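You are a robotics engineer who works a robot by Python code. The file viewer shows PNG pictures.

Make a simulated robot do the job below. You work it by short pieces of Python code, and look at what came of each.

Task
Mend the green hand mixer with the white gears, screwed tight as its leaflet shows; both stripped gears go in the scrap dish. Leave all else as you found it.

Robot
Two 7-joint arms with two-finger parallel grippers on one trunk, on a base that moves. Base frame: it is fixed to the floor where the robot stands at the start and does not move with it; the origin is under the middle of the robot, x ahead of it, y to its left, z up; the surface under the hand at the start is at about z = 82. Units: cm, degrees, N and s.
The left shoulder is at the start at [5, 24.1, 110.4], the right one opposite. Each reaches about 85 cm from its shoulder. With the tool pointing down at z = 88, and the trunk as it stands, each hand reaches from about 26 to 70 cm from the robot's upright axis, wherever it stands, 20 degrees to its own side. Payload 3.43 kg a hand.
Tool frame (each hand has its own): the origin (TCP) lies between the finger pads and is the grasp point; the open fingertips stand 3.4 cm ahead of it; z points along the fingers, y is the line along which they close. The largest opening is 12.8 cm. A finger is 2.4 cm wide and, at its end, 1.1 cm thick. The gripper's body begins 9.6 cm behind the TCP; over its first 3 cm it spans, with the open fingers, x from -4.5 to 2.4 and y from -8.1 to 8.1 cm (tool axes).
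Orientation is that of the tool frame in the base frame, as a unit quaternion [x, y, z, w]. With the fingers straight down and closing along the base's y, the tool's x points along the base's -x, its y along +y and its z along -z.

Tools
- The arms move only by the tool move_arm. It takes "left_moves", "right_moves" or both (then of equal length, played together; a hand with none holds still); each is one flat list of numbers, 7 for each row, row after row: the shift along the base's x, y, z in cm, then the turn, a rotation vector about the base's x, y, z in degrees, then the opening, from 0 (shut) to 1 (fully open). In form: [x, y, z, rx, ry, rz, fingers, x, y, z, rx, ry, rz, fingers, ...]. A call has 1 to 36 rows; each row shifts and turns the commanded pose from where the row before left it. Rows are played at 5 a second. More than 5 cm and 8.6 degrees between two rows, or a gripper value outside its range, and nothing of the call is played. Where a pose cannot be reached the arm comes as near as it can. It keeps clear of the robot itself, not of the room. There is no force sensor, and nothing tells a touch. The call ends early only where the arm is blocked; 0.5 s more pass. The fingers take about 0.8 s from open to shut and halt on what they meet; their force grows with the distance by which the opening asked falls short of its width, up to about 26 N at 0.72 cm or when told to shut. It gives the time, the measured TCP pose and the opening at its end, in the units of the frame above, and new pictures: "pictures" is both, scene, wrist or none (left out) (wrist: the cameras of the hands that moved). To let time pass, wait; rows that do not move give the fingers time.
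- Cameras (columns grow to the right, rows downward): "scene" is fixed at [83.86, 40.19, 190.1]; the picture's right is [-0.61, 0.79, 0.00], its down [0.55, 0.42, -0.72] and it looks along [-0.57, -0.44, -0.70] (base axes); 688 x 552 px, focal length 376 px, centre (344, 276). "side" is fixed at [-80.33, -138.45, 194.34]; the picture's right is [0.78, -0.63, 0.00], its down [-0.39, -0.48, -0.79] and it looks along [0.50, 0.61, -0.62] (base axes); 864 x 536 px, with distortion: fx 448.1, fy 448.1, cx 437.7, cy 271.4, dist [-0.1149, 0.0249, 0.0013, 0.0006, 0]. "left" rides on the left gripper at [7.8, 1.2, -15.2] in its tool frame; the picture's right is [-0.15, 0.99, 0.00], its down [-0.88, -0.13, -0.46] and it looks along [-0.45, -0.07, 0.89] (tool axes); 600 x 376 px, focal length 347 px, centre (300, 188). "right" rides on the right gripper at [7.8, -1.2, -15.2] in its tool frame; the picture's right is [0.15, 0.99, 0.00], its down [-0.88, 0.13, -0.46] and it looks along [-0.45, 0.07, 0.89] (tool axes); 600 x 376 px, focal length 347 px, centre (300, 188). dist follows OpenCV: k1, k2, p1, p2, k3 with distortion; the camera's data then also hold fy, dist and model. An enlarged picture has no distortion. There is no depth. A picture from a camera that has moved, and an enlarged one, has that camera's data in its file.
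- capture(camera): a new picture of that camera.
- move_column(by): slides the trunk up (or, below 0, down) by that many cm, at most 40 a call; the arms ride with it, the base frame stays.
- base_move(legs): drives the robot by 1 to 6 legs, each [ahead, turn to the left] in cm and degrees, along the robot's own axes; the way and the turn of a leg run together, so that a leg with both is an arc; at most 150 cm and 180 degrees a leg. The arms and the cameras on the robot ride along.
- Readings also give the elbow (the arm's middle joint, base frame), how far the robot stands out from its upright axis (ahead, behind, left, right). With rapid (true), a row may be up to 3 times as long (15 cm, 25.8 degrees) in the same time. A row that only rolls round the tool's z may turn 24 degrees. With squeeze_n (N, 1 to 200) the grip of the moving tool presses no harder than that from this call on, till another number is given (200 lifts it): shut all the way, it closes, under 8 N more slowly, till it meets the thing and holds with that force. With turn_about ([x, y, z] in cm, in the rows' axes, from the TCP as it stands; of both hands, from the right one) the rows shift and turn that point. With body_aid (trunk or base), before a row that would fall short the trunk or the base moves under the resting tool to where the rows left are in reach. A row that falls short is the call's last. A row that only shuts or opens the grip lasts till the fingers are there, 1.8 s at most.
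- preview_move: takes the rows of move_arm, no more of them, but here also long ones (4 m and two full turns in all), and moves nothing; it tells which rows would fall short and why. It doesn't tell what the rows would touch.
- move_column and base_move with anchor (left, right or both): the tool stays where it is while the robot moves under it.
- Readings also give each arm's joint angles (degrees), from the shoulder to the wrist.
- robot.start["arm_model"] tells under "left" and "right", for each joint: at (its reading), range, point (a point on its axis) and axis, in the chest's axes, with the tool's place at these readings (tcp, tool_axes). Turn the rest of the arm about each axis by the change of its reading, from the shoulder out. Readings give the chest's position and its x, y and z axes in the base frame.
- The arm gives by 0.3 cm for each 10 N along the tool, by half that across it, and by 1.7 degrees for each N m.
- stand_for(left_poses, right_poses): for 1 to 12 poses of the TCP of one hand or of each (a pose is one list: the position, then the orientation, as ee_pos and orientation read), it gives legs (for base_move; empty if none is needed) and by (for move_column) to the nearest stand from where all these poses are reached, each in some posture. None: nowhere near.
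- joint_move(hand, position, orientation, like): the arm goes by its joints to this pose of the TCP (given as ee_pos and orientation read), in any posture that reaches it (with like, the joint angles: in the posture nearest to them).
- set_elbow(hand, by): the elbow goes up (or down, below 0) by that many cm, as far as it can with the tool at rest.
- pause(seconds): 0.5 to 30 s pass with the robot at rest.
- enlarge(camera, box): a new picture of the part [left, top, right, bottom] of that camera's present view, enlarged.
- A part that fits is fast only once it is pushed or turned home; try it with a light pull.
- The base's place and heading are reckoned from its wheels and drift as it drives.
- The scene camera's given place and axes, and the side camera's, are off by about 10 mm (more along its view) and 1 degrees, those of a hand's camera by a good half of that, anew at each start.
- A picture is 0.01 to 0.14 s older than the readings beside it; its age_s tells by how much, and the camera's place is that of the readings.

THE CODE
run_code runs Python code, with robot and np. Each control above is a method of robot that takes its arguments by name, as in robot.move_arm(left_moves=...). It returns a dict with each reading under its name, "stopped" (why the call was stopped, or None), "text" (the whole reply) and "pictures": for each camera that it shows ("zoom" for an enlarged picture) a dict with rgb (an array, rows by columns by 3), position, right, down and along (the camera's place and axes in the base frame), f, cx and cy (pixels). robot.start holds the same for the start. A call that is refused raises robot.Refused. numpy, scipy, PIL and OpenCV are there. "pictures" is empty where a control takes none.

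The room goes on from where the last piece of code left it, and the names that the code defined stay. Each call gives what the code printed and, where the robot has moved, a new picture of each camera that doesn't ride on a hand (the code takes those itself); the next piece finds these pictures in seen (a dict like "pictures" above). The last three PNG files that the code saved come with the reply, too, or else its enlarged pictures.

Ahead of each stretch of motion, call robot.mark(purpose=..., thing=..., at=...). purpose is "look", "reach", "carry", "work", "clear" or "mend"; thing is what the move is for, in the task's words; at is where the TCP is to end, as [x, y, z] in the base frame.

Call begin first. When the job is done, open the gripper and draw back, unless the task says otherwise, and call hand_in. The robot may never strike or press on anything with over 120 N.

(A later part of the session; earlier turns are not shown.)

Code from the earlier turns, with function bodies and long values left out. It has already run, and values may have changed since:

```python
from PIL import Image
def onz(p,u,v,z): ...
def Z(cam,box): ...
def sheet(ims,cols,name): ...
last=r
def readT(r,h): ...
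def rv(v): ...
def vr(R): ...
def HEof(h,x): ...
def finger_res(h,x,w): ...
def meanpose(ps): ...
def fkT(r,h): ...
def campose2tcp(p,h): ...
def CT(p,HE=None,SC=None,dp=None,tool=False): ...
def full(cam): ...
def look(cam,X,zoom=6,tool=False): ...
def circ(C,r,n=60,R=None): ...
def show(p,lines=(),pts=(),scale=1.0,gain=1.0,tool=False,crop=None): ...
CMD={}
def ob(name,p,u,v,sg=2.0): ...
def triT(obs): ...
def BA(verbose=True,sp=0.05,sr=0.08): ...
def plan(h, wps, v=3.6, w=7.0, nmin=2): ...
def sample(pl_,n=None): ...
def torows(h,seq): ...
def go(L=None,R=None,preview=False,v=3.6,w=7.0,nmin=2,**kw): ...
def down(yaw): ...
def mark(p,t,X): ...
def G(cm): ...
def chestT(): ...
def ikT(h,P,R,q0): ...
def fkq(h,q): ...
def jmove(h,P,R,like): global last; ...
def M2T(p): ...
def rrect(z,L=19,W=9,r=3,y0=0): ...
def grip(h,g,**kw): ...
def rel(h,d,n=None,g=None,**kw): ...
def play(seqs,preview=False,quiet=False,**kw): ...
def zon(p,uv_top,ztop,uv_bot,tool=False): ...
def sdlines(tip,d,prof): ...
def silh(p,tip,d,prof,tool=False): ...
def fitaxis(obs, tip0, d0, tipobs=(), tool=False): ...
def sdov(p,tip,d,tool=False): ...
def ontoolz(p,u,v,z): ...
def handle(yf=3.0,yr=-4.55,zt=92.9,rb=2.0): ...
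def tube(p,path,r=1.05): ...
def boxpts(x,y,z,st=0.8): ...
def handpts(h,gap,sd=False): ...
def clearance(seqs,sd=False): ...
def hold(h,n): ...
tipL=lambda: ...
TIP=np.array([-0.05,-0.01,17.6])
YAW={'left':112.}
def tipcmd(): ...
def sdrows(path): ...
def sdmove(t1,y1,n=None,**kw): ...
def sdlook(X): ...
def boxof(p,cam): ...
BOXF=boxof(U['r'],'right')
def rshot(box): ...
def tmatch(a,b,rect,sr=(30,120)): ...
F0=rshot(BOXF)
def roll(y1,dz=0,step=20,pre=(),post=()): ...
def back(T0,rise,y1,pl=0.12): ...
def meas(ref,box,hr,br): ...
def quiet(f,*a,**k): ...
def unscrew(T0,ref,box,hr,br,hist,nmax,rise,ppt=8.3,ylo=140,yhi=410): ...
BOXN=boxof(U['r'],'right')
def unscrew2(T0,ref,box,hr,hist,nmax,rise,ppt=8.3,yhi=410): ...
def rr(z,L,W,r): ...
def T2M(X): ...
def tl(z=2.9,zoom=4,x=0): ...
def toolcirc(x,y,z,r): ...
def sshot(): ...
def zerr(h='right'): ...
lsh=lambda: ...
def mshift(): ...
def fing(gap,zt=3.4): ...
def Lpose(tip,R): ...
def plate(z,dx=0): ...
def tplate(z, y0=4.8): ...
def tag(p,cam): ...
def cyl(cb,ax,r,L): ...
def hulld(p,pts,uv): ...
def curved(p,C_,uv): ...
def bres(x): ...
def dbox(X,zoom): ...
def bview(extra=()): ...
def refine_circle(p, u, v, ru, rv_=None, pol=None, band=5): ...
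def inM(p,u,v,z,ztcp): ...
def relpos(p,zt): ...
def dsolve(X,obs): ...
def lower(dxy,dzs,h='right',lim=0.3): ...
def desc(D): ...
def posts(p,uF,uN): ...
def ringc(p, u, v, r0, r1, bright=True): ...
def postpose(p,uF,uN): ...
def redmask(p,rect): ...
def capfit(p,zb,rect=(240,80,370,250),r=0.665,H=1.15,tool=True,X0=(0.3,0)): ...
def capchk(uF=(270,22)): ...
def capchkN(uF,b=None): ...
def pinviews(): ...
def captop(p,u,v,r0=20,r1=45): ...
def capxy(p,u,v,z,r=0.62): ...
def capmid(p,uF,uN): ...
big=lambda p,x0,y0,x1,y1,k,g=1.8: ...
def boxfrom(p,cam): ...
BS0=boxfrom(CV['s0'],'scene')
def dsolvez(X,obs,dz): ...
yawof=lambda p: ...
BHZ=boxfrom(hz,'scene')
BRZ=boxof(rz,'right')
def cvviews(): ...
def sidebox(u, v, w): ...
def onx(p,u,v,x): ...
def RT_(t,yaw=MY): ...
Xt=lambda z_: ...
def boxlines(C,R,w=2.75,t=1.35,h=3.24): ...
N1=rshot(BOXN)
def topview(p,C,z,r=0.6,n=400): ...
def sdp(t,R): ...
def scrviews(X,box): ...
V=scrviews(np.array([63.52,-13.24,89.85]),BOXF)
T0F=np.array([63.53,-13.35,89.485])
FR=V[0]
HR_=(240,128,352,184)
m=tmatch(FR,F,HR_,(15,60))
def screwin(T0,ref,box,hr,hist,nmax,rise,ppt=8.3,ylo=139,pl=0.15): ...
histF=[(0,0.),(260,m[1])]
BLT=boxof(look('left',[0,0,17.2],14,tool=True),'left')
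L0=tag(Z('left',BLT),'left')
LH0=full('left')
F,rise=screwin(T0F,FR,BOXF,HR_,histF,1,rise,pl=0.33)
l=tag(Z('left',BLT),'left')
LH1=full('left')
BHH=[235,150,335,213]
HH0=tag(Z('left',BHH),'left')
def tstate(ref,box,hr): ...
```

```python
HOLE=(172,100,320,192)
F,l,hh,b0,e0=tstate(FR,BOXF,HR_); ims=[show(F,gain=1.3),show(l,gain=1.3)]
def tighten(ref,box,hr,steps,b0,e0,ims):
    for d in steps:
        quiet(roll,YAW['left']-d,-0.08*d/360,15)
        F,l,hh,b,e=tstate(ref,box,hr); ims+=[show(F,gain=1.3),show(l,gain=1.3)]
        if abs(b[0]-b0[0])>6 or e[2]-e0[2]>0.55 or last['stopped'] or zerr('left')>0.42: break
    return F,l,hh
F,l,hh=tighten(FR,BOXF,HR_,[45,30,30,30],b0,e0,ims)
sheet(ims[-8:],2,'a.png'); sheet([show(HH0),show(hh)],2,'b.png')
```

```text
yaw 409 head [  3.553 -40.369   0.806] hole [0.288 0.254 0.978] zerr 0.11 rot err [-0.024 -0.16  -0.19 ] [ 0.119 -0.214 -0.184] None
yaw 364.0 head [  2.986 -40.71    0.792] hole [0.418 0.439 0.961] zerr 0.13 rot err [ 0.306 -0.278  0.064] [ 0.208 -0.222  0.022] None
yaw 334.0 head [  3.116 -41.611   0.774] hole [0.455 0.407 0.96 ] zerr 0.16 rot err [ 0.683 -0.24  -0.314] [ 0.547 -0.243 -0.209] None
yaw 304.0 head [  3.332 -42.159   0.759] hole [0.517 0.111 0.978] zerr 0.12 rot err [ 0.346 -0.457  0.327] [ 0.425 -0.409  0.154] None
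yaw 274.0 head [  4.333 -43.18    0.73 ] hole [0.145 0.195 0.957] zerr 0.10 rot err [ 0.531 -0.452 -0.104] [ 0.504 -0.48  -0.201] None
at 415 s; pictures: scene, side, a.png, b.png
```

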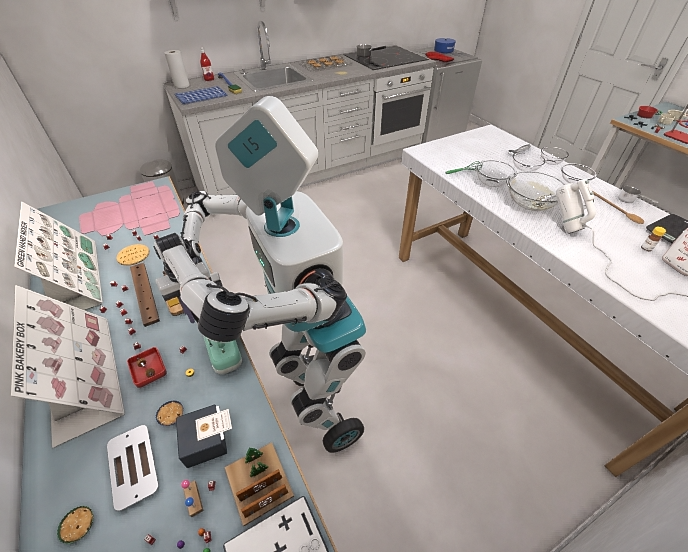

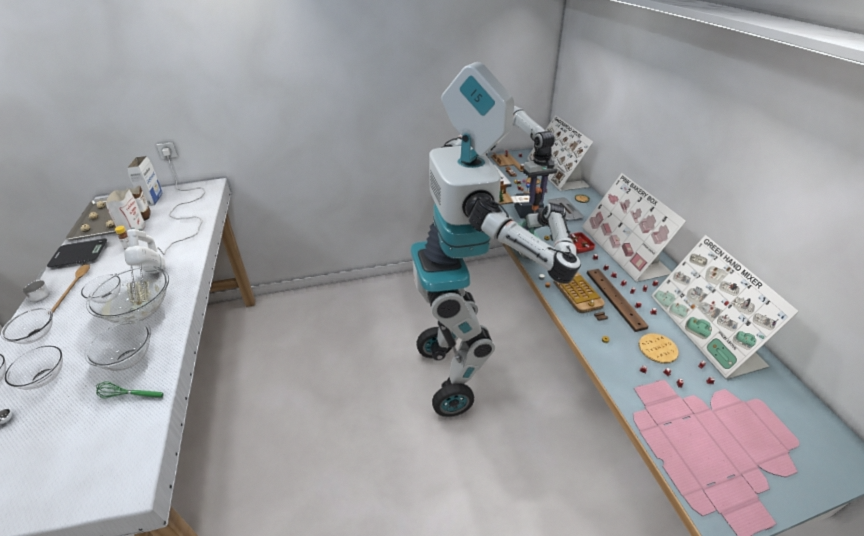

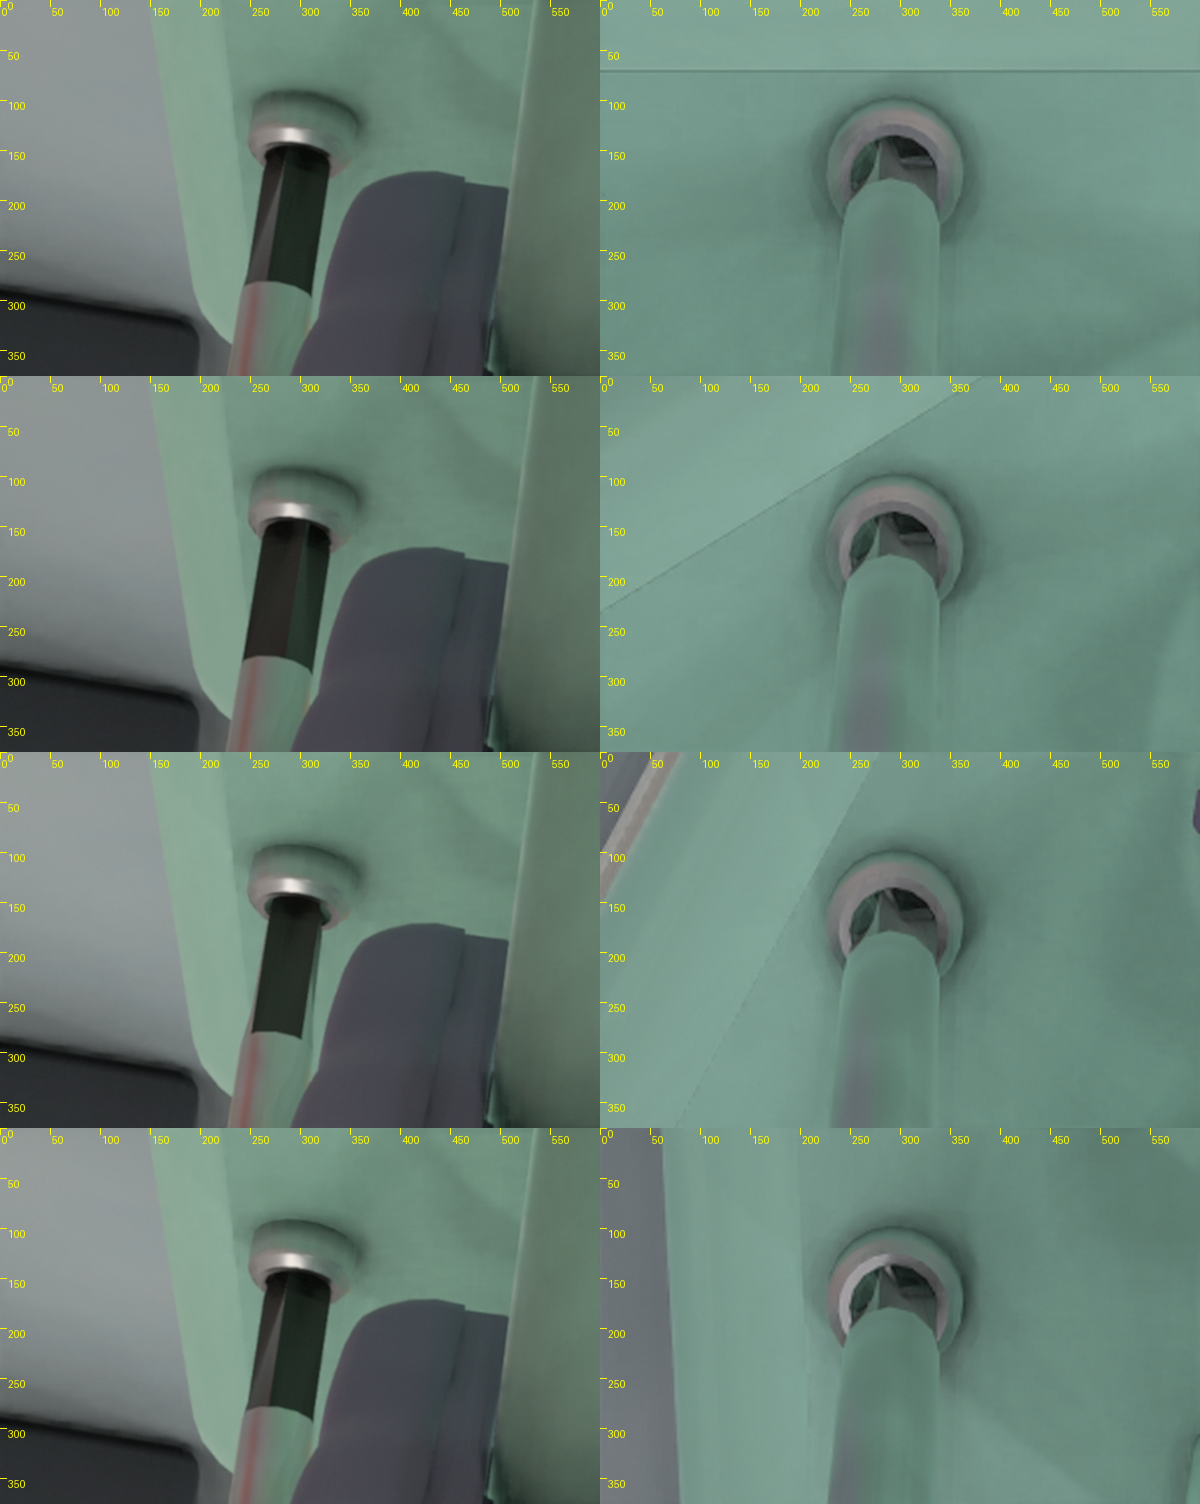

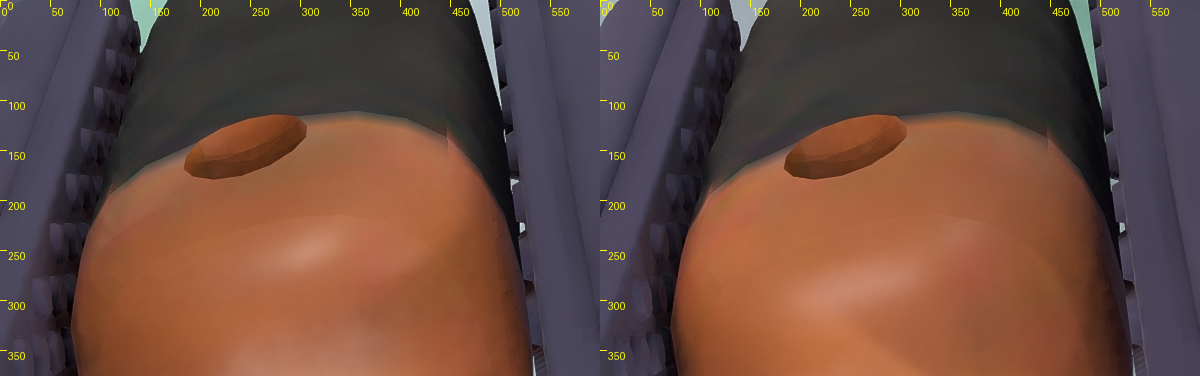

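```python
ims=[]
F,l,hh=tighten(FR,BOXF,HR_,[20,20,20,20],b0,np.array([0,0,-0.1]),ims)
sheet(ims[-8:],2,'a.png'); sheet([show(HH0),show(hh)],2,'b.png')
```

```text
yaw 254.0 head [  4.465 -43.991   0.719] hole [-0.083  0.098  0.926] zerr 0.11 rot err [ 0.358 -0.462 -0.102] [ 0.505 -0.533 -0.269] None
yaw 234.0 head [  4.314 -44.36    0.713] hole [-0.253  0.025  0.886] zerr 0.16 rot err [ 0.522 -0.462 -0.104] [ 0.579 -0.434 -0.054] None
yaw 214.0 head [  4.077 -44.509   0.707] hole [-0.509  0.002  0.898] zerr 0.17 rot err [ 0.334 -0.601  0.198] [ 0.451 -0.644  0.265] None
yaw 194.0 head [  4.364 -44.433   0.705] hole [0.496 0.15  0.946] zerr 0.17 rot err [ 0.441 -0.575  0.116] [ 0.421 -0.699  0.119] None
at 418 s; pictures: scene, side, a.png, b.png
```

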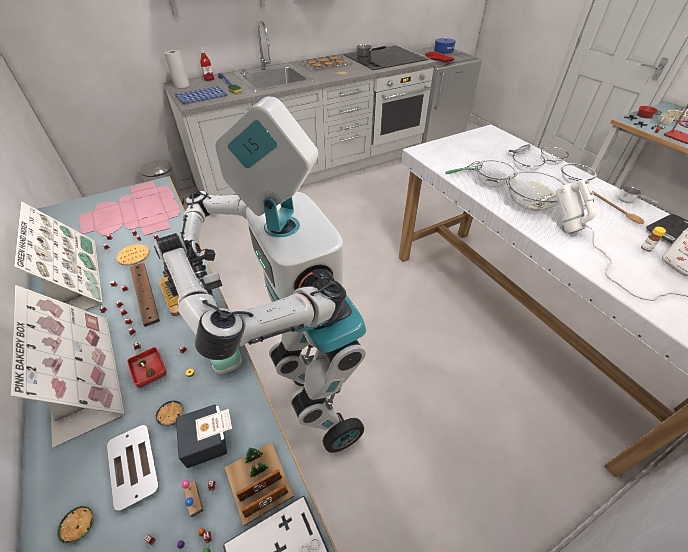

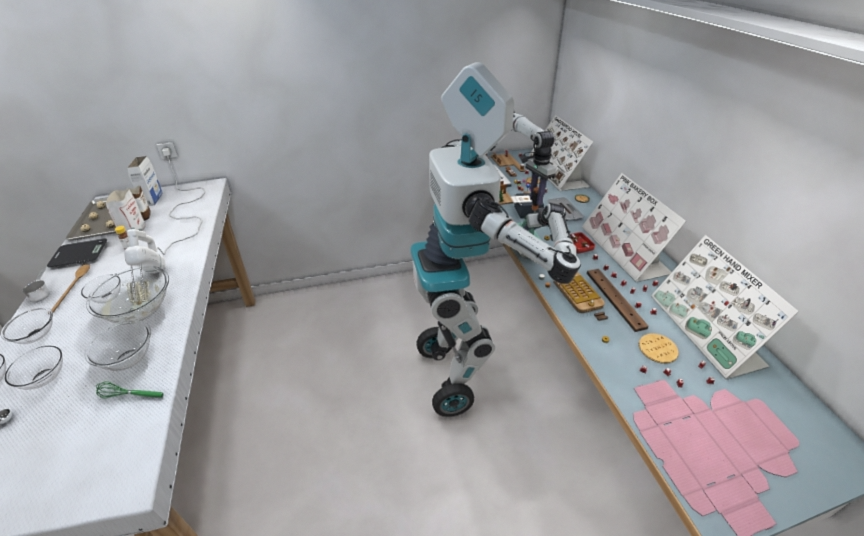

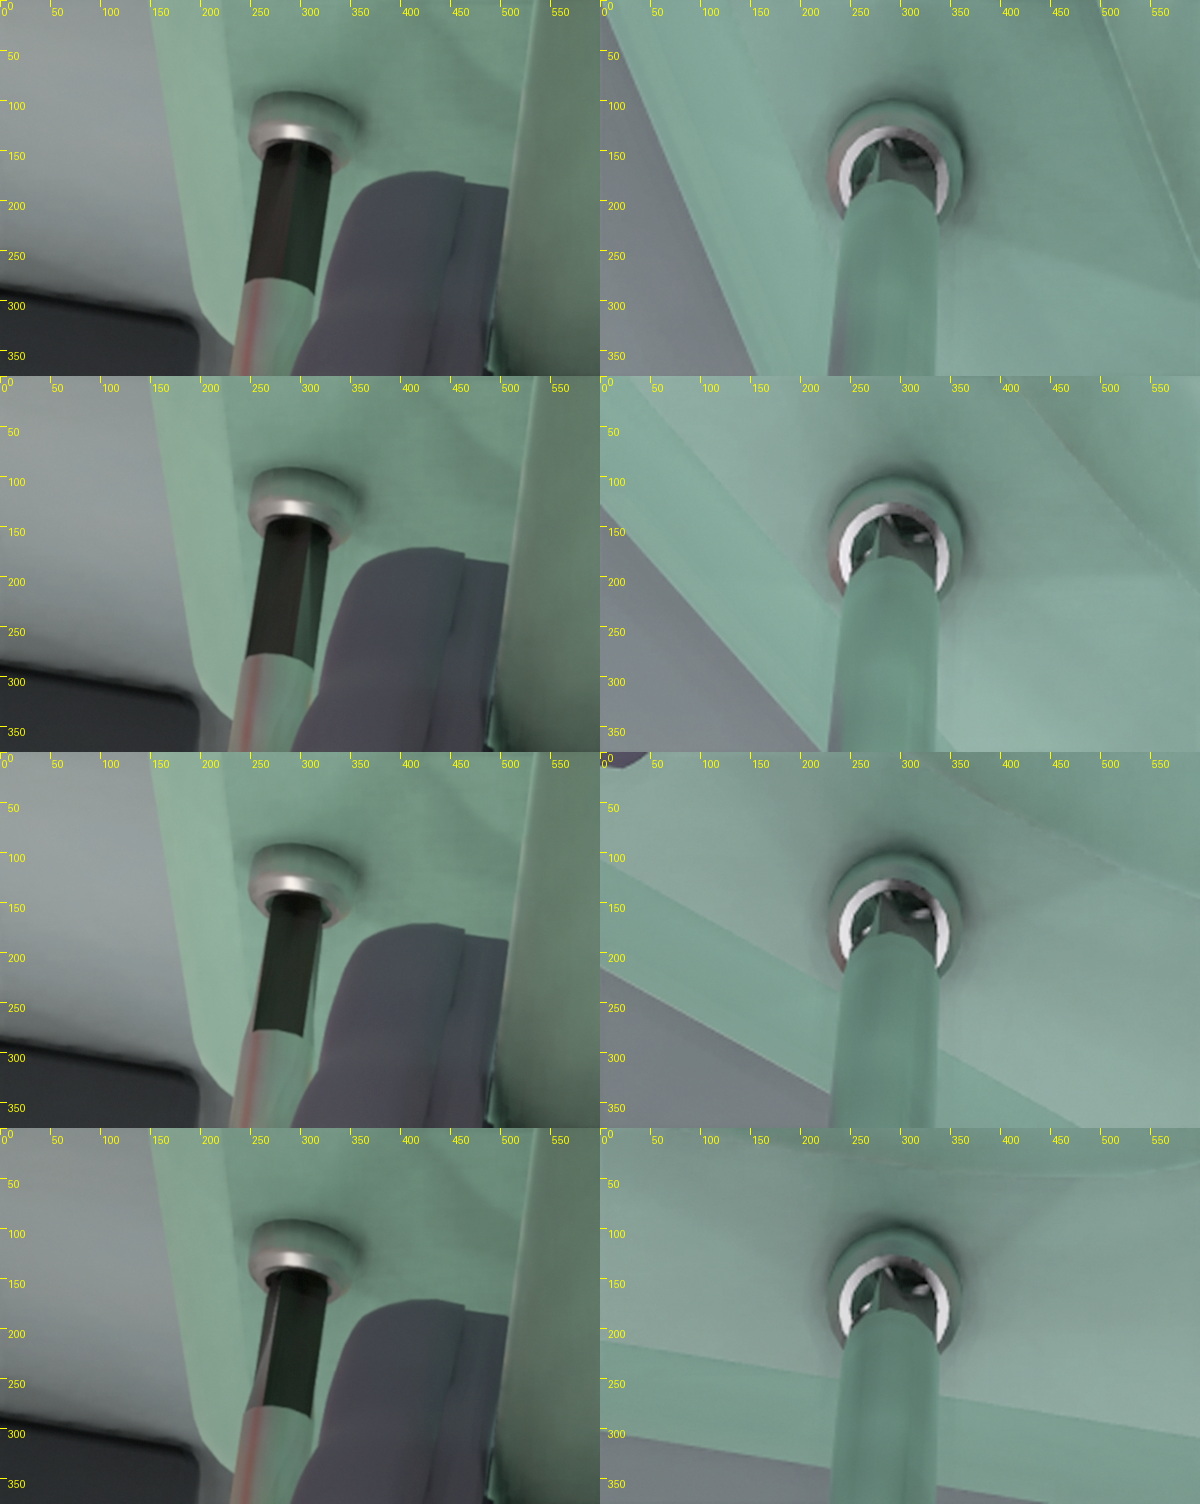

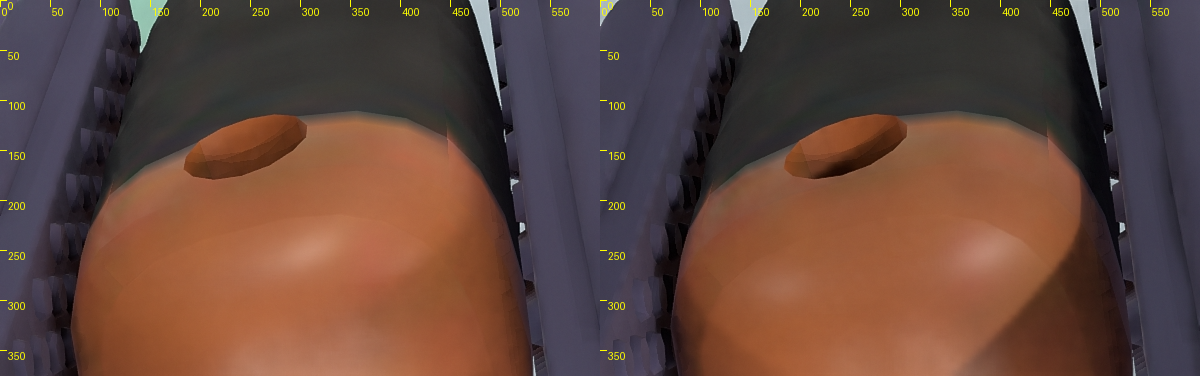

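```python
ims=[]
F,l,hh=tighten(FR,BOXF,HR_,[18,18,19],b0,np.array([0,0,0.0]),ims)
sheet(ims[-8:],2,'a.png'); sheet([show(HH0),show(hh)],2,'b.png')
```

```text
yaw 176.0 head [  4.111 -44.54    0.699] hole [ 0.312 -0.129  0.975] zerr 0.20 rot err [ 0.007 -0.697 -0.139] [ 0.086 -0.693  0.057] None
yaw 158.0 head [  4.173 -44.519   0.704] hole [ 0.039 -0.277  0.988] zerr 0.18 rot err [ 0.125 -0.571 -0.056] [ 0.078 -0.57   0.008] None
yaw 139.0 head [  4.193 -44.633   0.705] hole [-0.098 -0.277  0.998] zerr 0.20 rot err [ 0.029 -0.584  0.421] [-0.036 -0.631  0.427] None
at 420 s; pictures: scene, side, a.png, b.png
```

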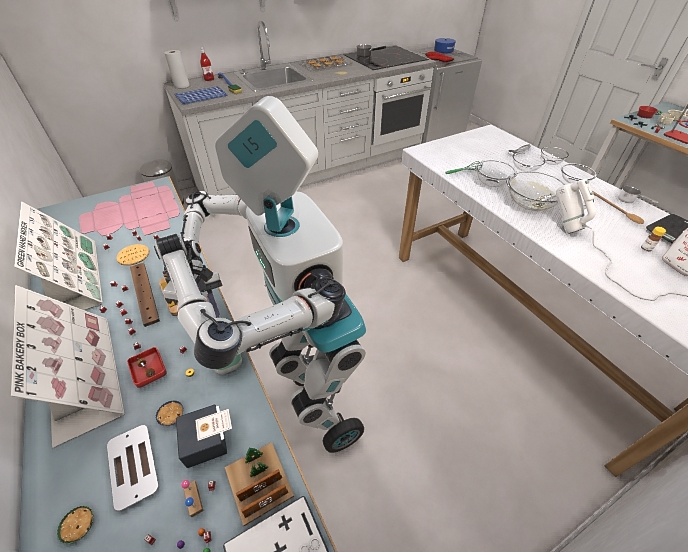

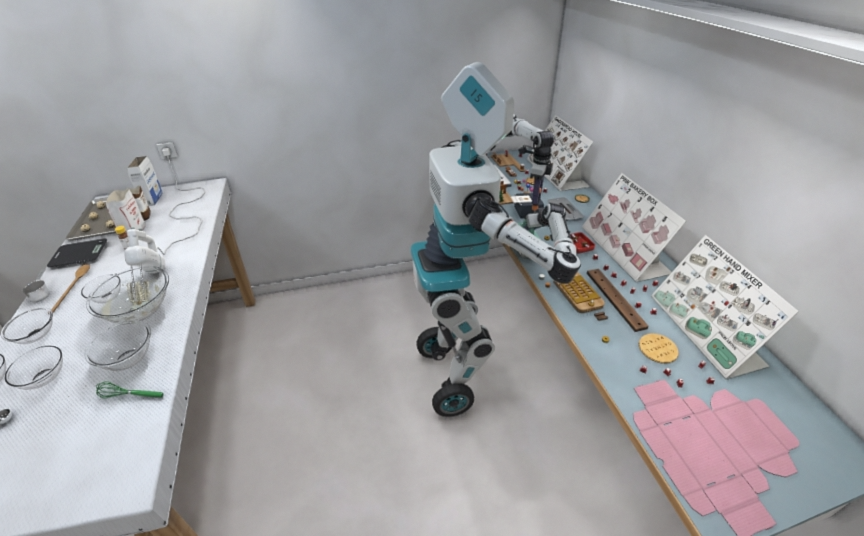

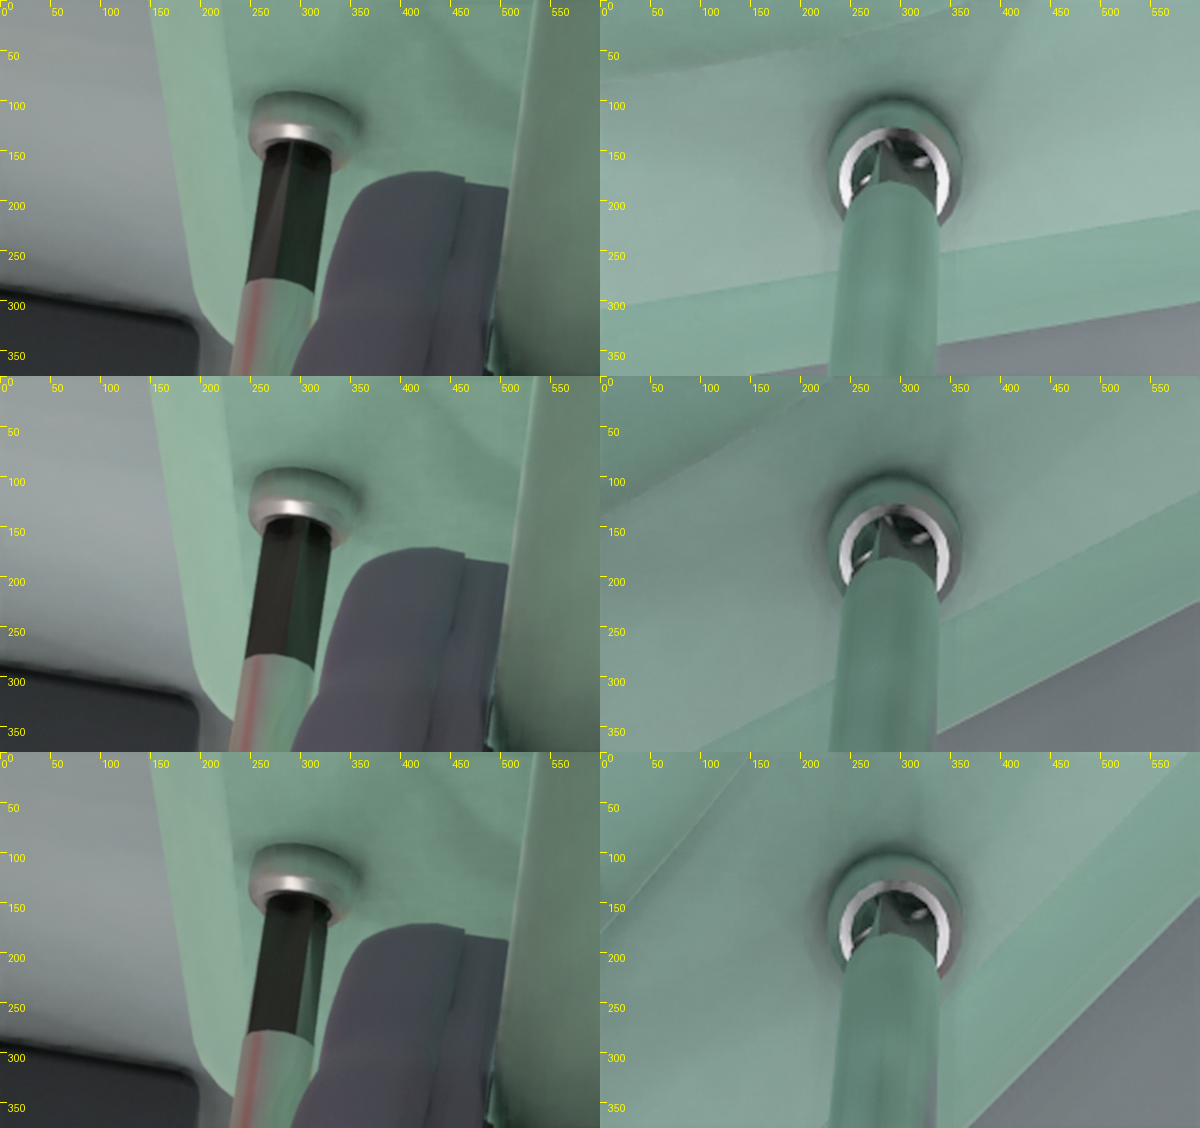

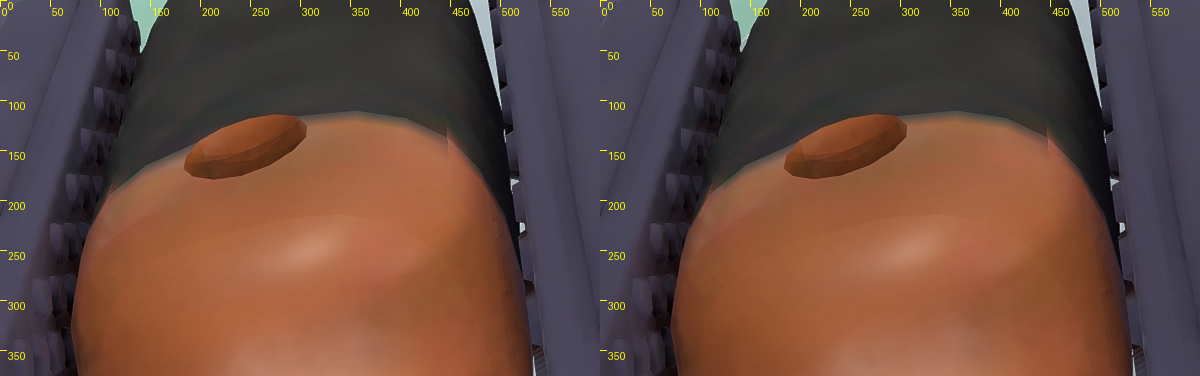

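```python
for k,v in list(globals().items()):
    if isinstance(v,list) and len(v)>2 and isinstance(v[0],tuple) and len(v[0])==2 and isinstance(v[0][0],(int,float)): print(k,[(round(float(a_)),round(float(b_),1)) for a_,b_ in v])
sheet([big(F0,240,70,380,180,6,1.3),big(F,228,78,368,188,6,1.3)],2,'a.png')
print(last['text'])
```

```text
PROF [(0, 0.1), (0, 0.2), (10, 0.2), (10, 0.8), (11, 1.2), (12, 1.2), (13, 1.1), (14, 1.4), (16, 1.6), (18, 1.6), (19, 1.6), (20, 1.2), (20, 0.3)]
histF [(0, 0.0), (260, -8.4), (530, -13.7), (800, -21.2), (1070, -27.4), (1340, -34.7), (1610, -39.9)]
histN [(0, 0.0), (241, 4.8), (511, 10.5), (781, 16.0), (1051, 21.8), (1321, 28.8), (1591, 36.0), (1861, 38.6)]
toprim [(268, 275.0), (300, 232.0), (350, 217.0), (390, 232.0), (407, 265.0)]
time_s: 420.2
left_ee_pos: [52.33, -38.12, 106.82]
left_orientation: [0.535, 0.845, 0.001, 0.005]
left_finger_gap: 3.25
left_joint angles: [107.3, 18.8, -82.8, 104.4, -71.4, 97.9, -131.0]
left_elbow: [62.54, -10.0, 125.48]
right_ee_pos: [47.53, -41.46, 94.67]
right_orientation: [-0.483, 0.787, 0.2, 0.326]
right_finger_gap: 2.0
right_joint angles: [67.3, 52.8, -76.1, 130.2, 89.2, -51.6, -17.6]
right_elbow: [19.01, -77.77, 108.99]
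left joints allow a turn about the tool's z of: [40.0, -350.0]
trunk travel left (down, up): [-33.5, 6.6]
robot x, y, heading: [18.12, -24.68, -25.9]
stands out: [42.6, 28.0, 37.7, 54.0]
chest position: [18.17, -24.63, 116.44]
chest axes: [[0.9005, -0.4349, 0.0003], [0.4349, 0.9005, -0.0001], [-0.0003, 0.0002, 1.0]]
at 420 s; pictures: a.png
```

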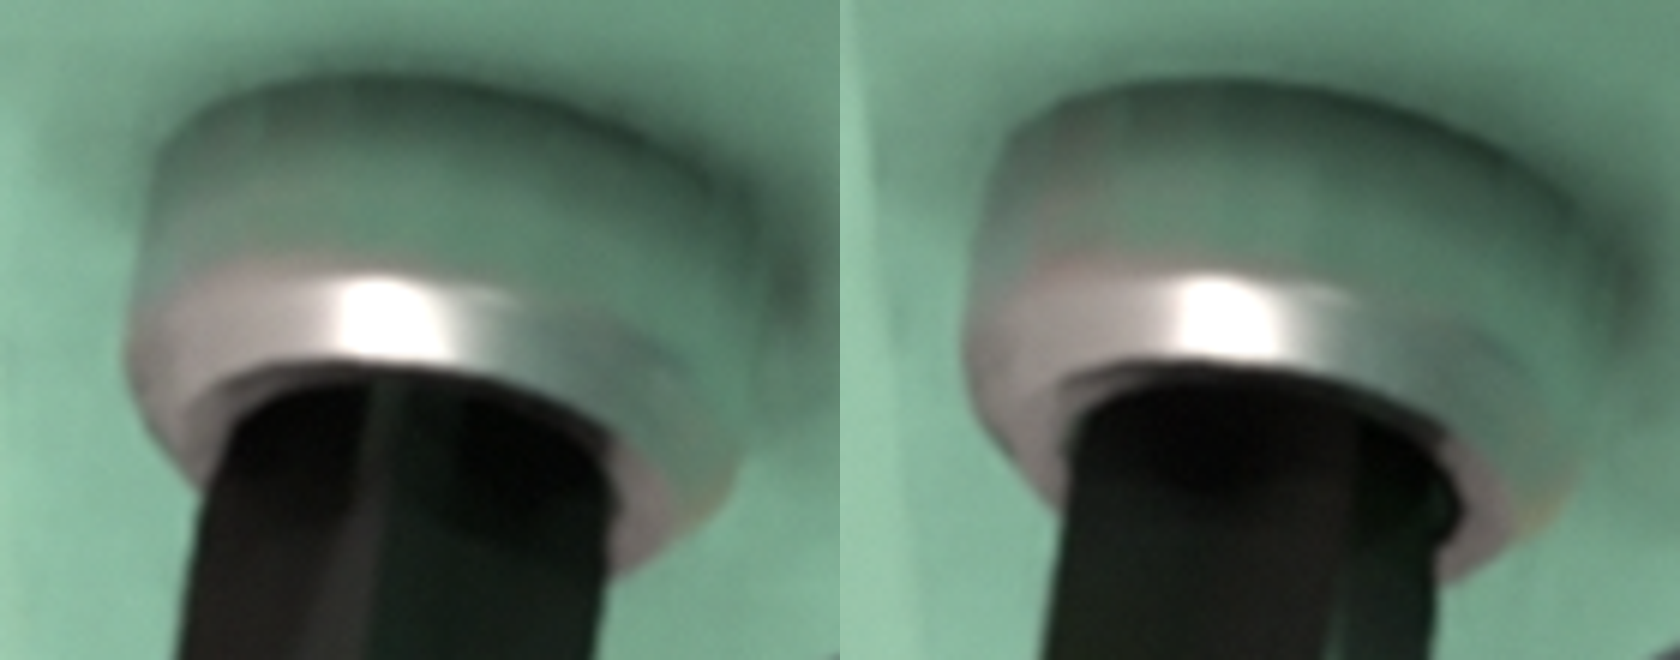

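```python
N2=rshot(BOXN)
print('near head',tmatch(N1,N2,(305,140,362,200),(12,12)),'hole',tmatch(N1,N2,(272,100,355,135),(12,12)),'cover edge',tmatch(N1,N2,(400,0,520,120),(12,0)))
r_=rshot(BRZ); print('rear shaft/hole',tmatch(V[0] if False else r_,r_,(170,170,390,330),(5,5)))
s_=tag(Z('scene',BS0),'scene'); sH2=tag(Z('scene',BHZ),'scene')
sheet([big(N1,250,90,390,240,4,1.3),big(N2,250,90,390,240,4,1.3),show(s_),show(look('scene',M2T([0,9.5,85.5]),30))],2,'a.png')
```

```text
near head [-0.08  -0.504  0.989] hole [ 0.785 -1.608  0.966] cover edge [4.997 0.    0.827]
rear shaft/hole [-0.001 -0.     1.   ]
at 420 s; pictures: a.png
```

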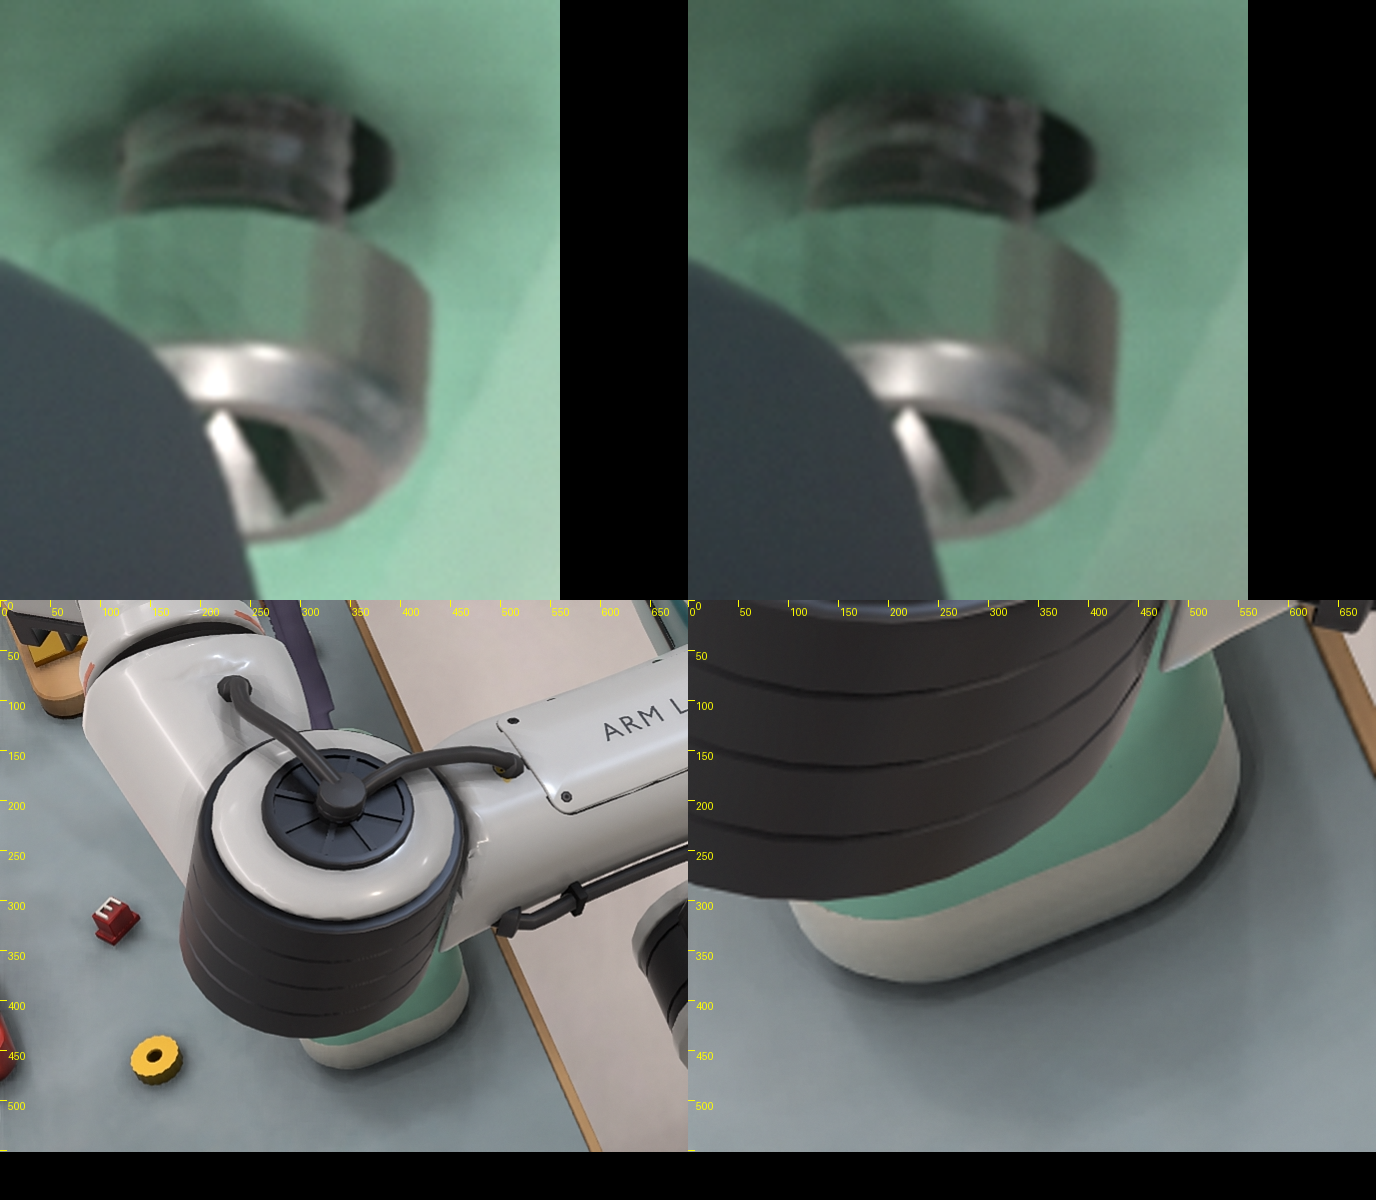

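```python
cr=lambda im,b,k:im.crop(b).resize(((b[2]-b[0])*k,(b[3]-b[1])*k),Image.BICUBIC)
sheet([cr(ims[i],(220,85,370,235),4) for i in (1,3,5)]+[cr(ims[i],(230,70,380,220),4) for i in (0,2,4)],3,'a.png')
```

```text
at 420 s; pictures: a.png
```

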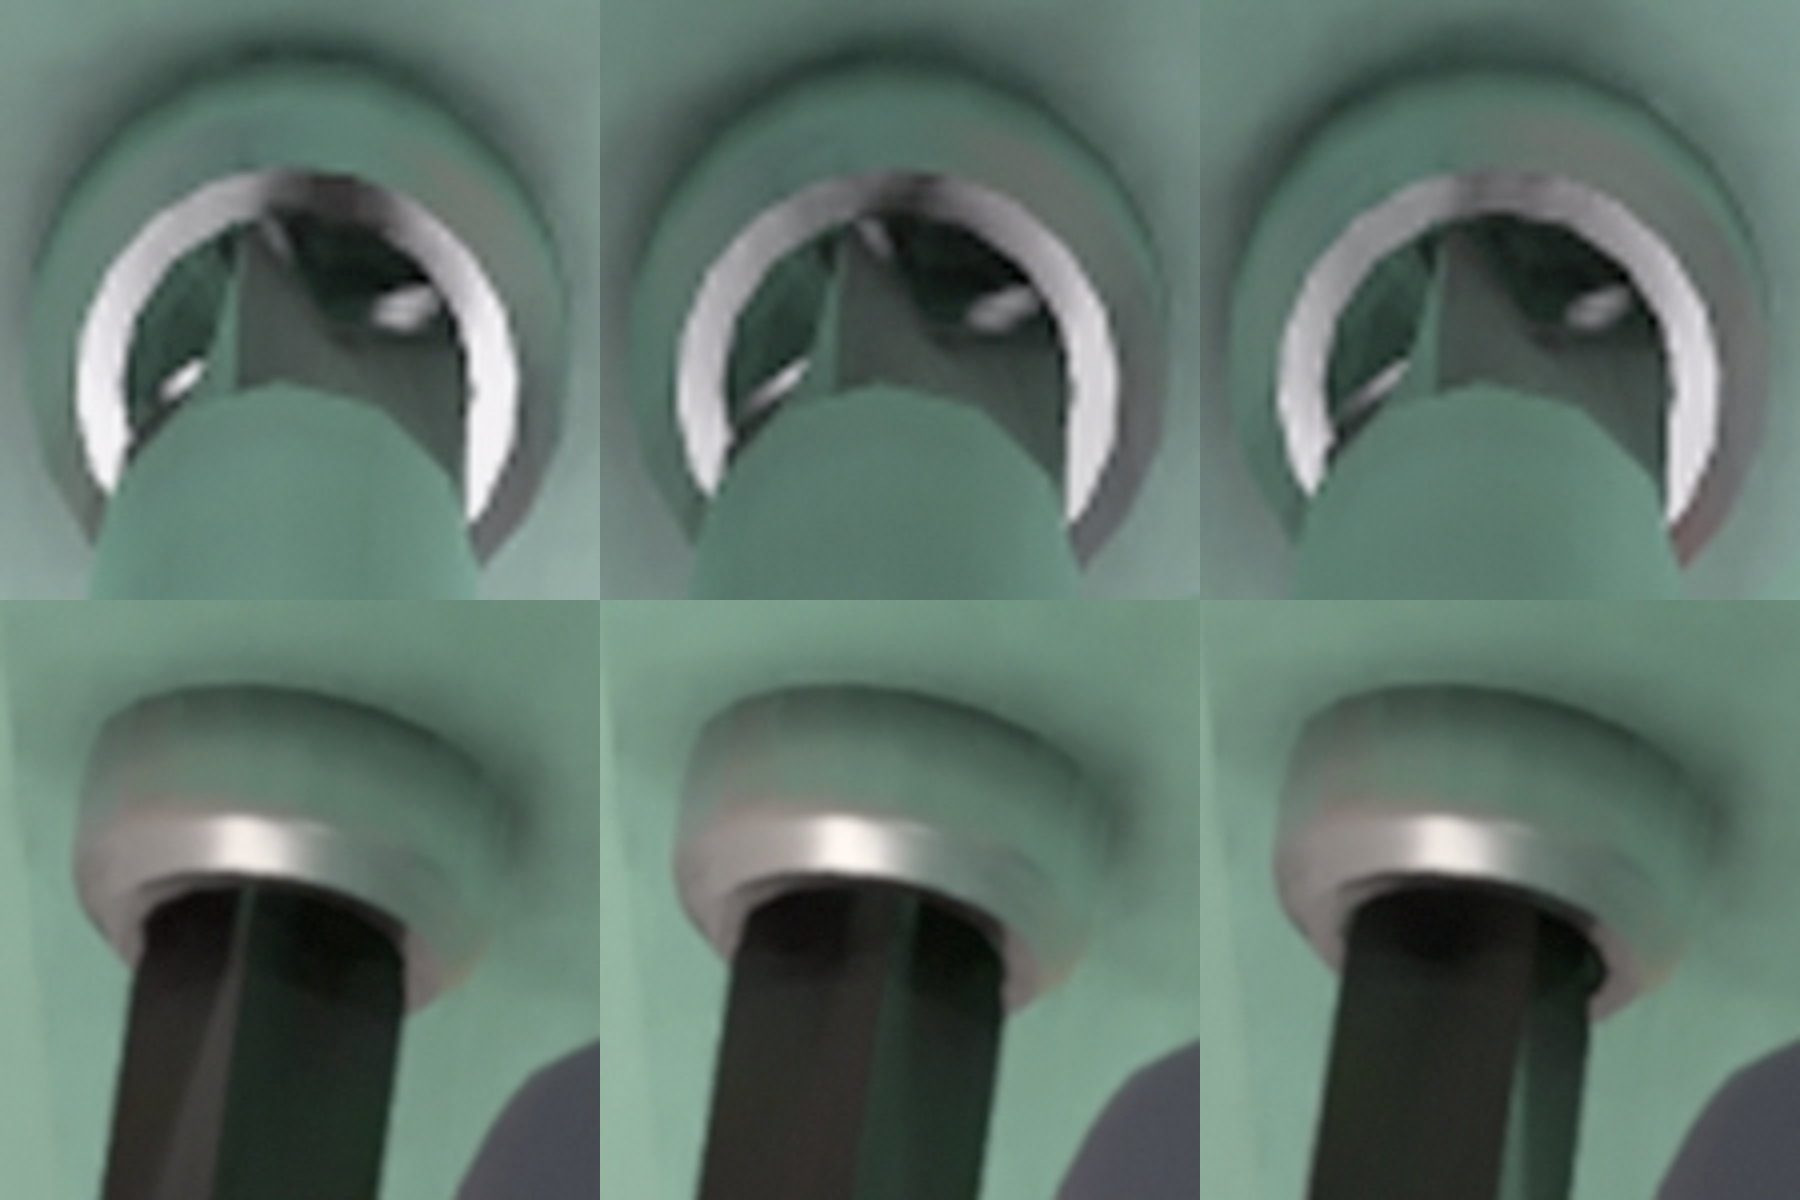

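```python
FT=F
lN=look('left',[57.78,-13.0,89.85],20); lFf=look('left',[63.52,-13.24,89.46],20)
cN_=onz(CT(lN),300,188,89.85); cF_=onz(CT(lFf),300,188,89.46)
sheet([topview(lN,cN_,89.85),topview(lFf,cF_,89.46)],2,'a.png'); print(cN_,cF_)
```

```text
[ 57.776 -13.002  89.85 ] [ 63.525 -13.241  89.46 ]
at 420 s; pictures: a.png
```

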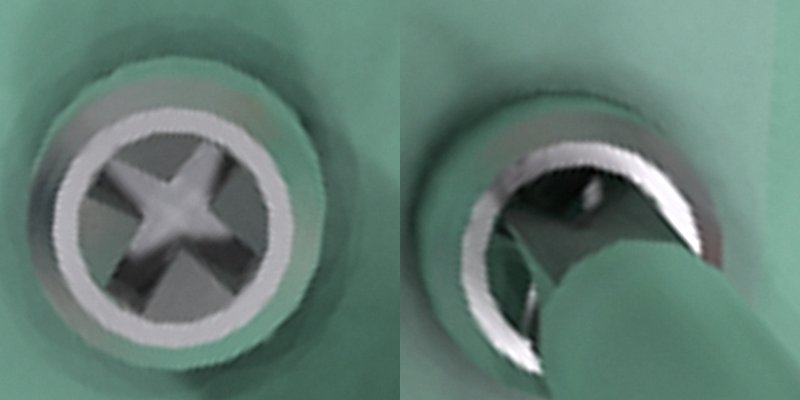

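```python
T0N=np.array([57.78,-13.0,89.485]); t=tipcmd(); y=YAW['left']
mark('reach','near screw',sdp(T0N+[0,0,0.385],down(403)))
path=[(t+[0,0,0.5],y),(t+[0,0,1.3],y),(t+[0,0,3.2],y+8),(t+[-0.1,0,5.6],y+16),(t+[-0.8,0.05,7.2],y+24),(t+[-2.9,0.17,7.7],y+32)]
top=path[-1][0]; yy=y+32; n=8
path+=[(top,yy+(403-40-yy)*(i+1)/9) for i in range(9)]
path+=[(T0N+[0.9,0,7.0],371),(T0N+[0.1,0,5.6],379),(T0N+[0,0,3.6],387),(T0N+[0,0,2.0],395),(T0N+[0,0,1.2],403),(T0N+[0,0,0.95],403)]
sq={'left':sdrows(path)}; print(len(path),clearance(sq,True)); print(np.array([np.r_[a_,b_] for a_,b_ in path]))
r=play(sq); YAW['left']=403
V=scrviews(np.array([57.72,-13.05,89.85]),BOXN); print(fkT(last,'left')[0]+fkT(last,'left')[1]@TIP, readT(last,'left')[0]+readT(last,'left')[1]@TIP)
F=rshot(BOXF); lFf=look('left',[63.52,-13.24,89.46],20); sheet([show(F,gain=1.3),topview(lFf,cF_,89.46)],2,'b.png')
```

```text
21 [2.1 2.1 2.1 2.9 3.9 4.4 4.4 4.4 4.4 4.4 4.4 4.3 4.4 4.4 4.4 4.2 3.3 2.2 2.1 2.1 2.1]
[[ 63.53  -13.35   89.515 139.   ]
 [ 63.53  -13.35   90.315 139.   ]
 [ 63.53  -13.35   92.215 147.   ]
 [ 63.43  -13.35   94.615 155.   ]
 [ 62.73  -13.3    96.215 163.   ]
 [ 60.63  -13.18   96.715 171.   ]
 [ 60.63  -13.18   96.715 192.333]
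 [ 60.63  -13.18   96.715 213.667]
 [ 60.63  -13.18   96.715 235.   ]
 [ 60.63  -13.18   96.715 256.333]
 [ 60.63  -13.18   96.715 277.667]
 [ 60.63  -13.18   96.715 299.   ]
 [ 60.63  -13.18   96.715 320.333]
 [ 60.63  -13.18   96.715 341.667]
 [ 60.63  -13.18   96.715 363.   ]
 [ 58.68  -13.     96.485 371.   ]
 [ 57.88  -13.     95.085 379.   ]
 [ 57.78  -13.     93.085 387.   ]
 [ 57.78  -13.     91.485 395.   ]
 [ 57.78  -13.     90.685 403.   ]
 [ 57.78  -13.     90.435 403.   ]]
left n 21 t 424.8 pos [ 57.823 -13.035 107.87 ] err [-0.    -0.062 -0.165] [-0.127  0.191 -0.258] gap 3.25 q [150, 12, -120, 113, -35, 65, 115]
[ 57.764 -13.193  90.283] [ 57.721 -13.101  90.27 ]
at 425 s; pictures: scene, side, a.png, b.png
```

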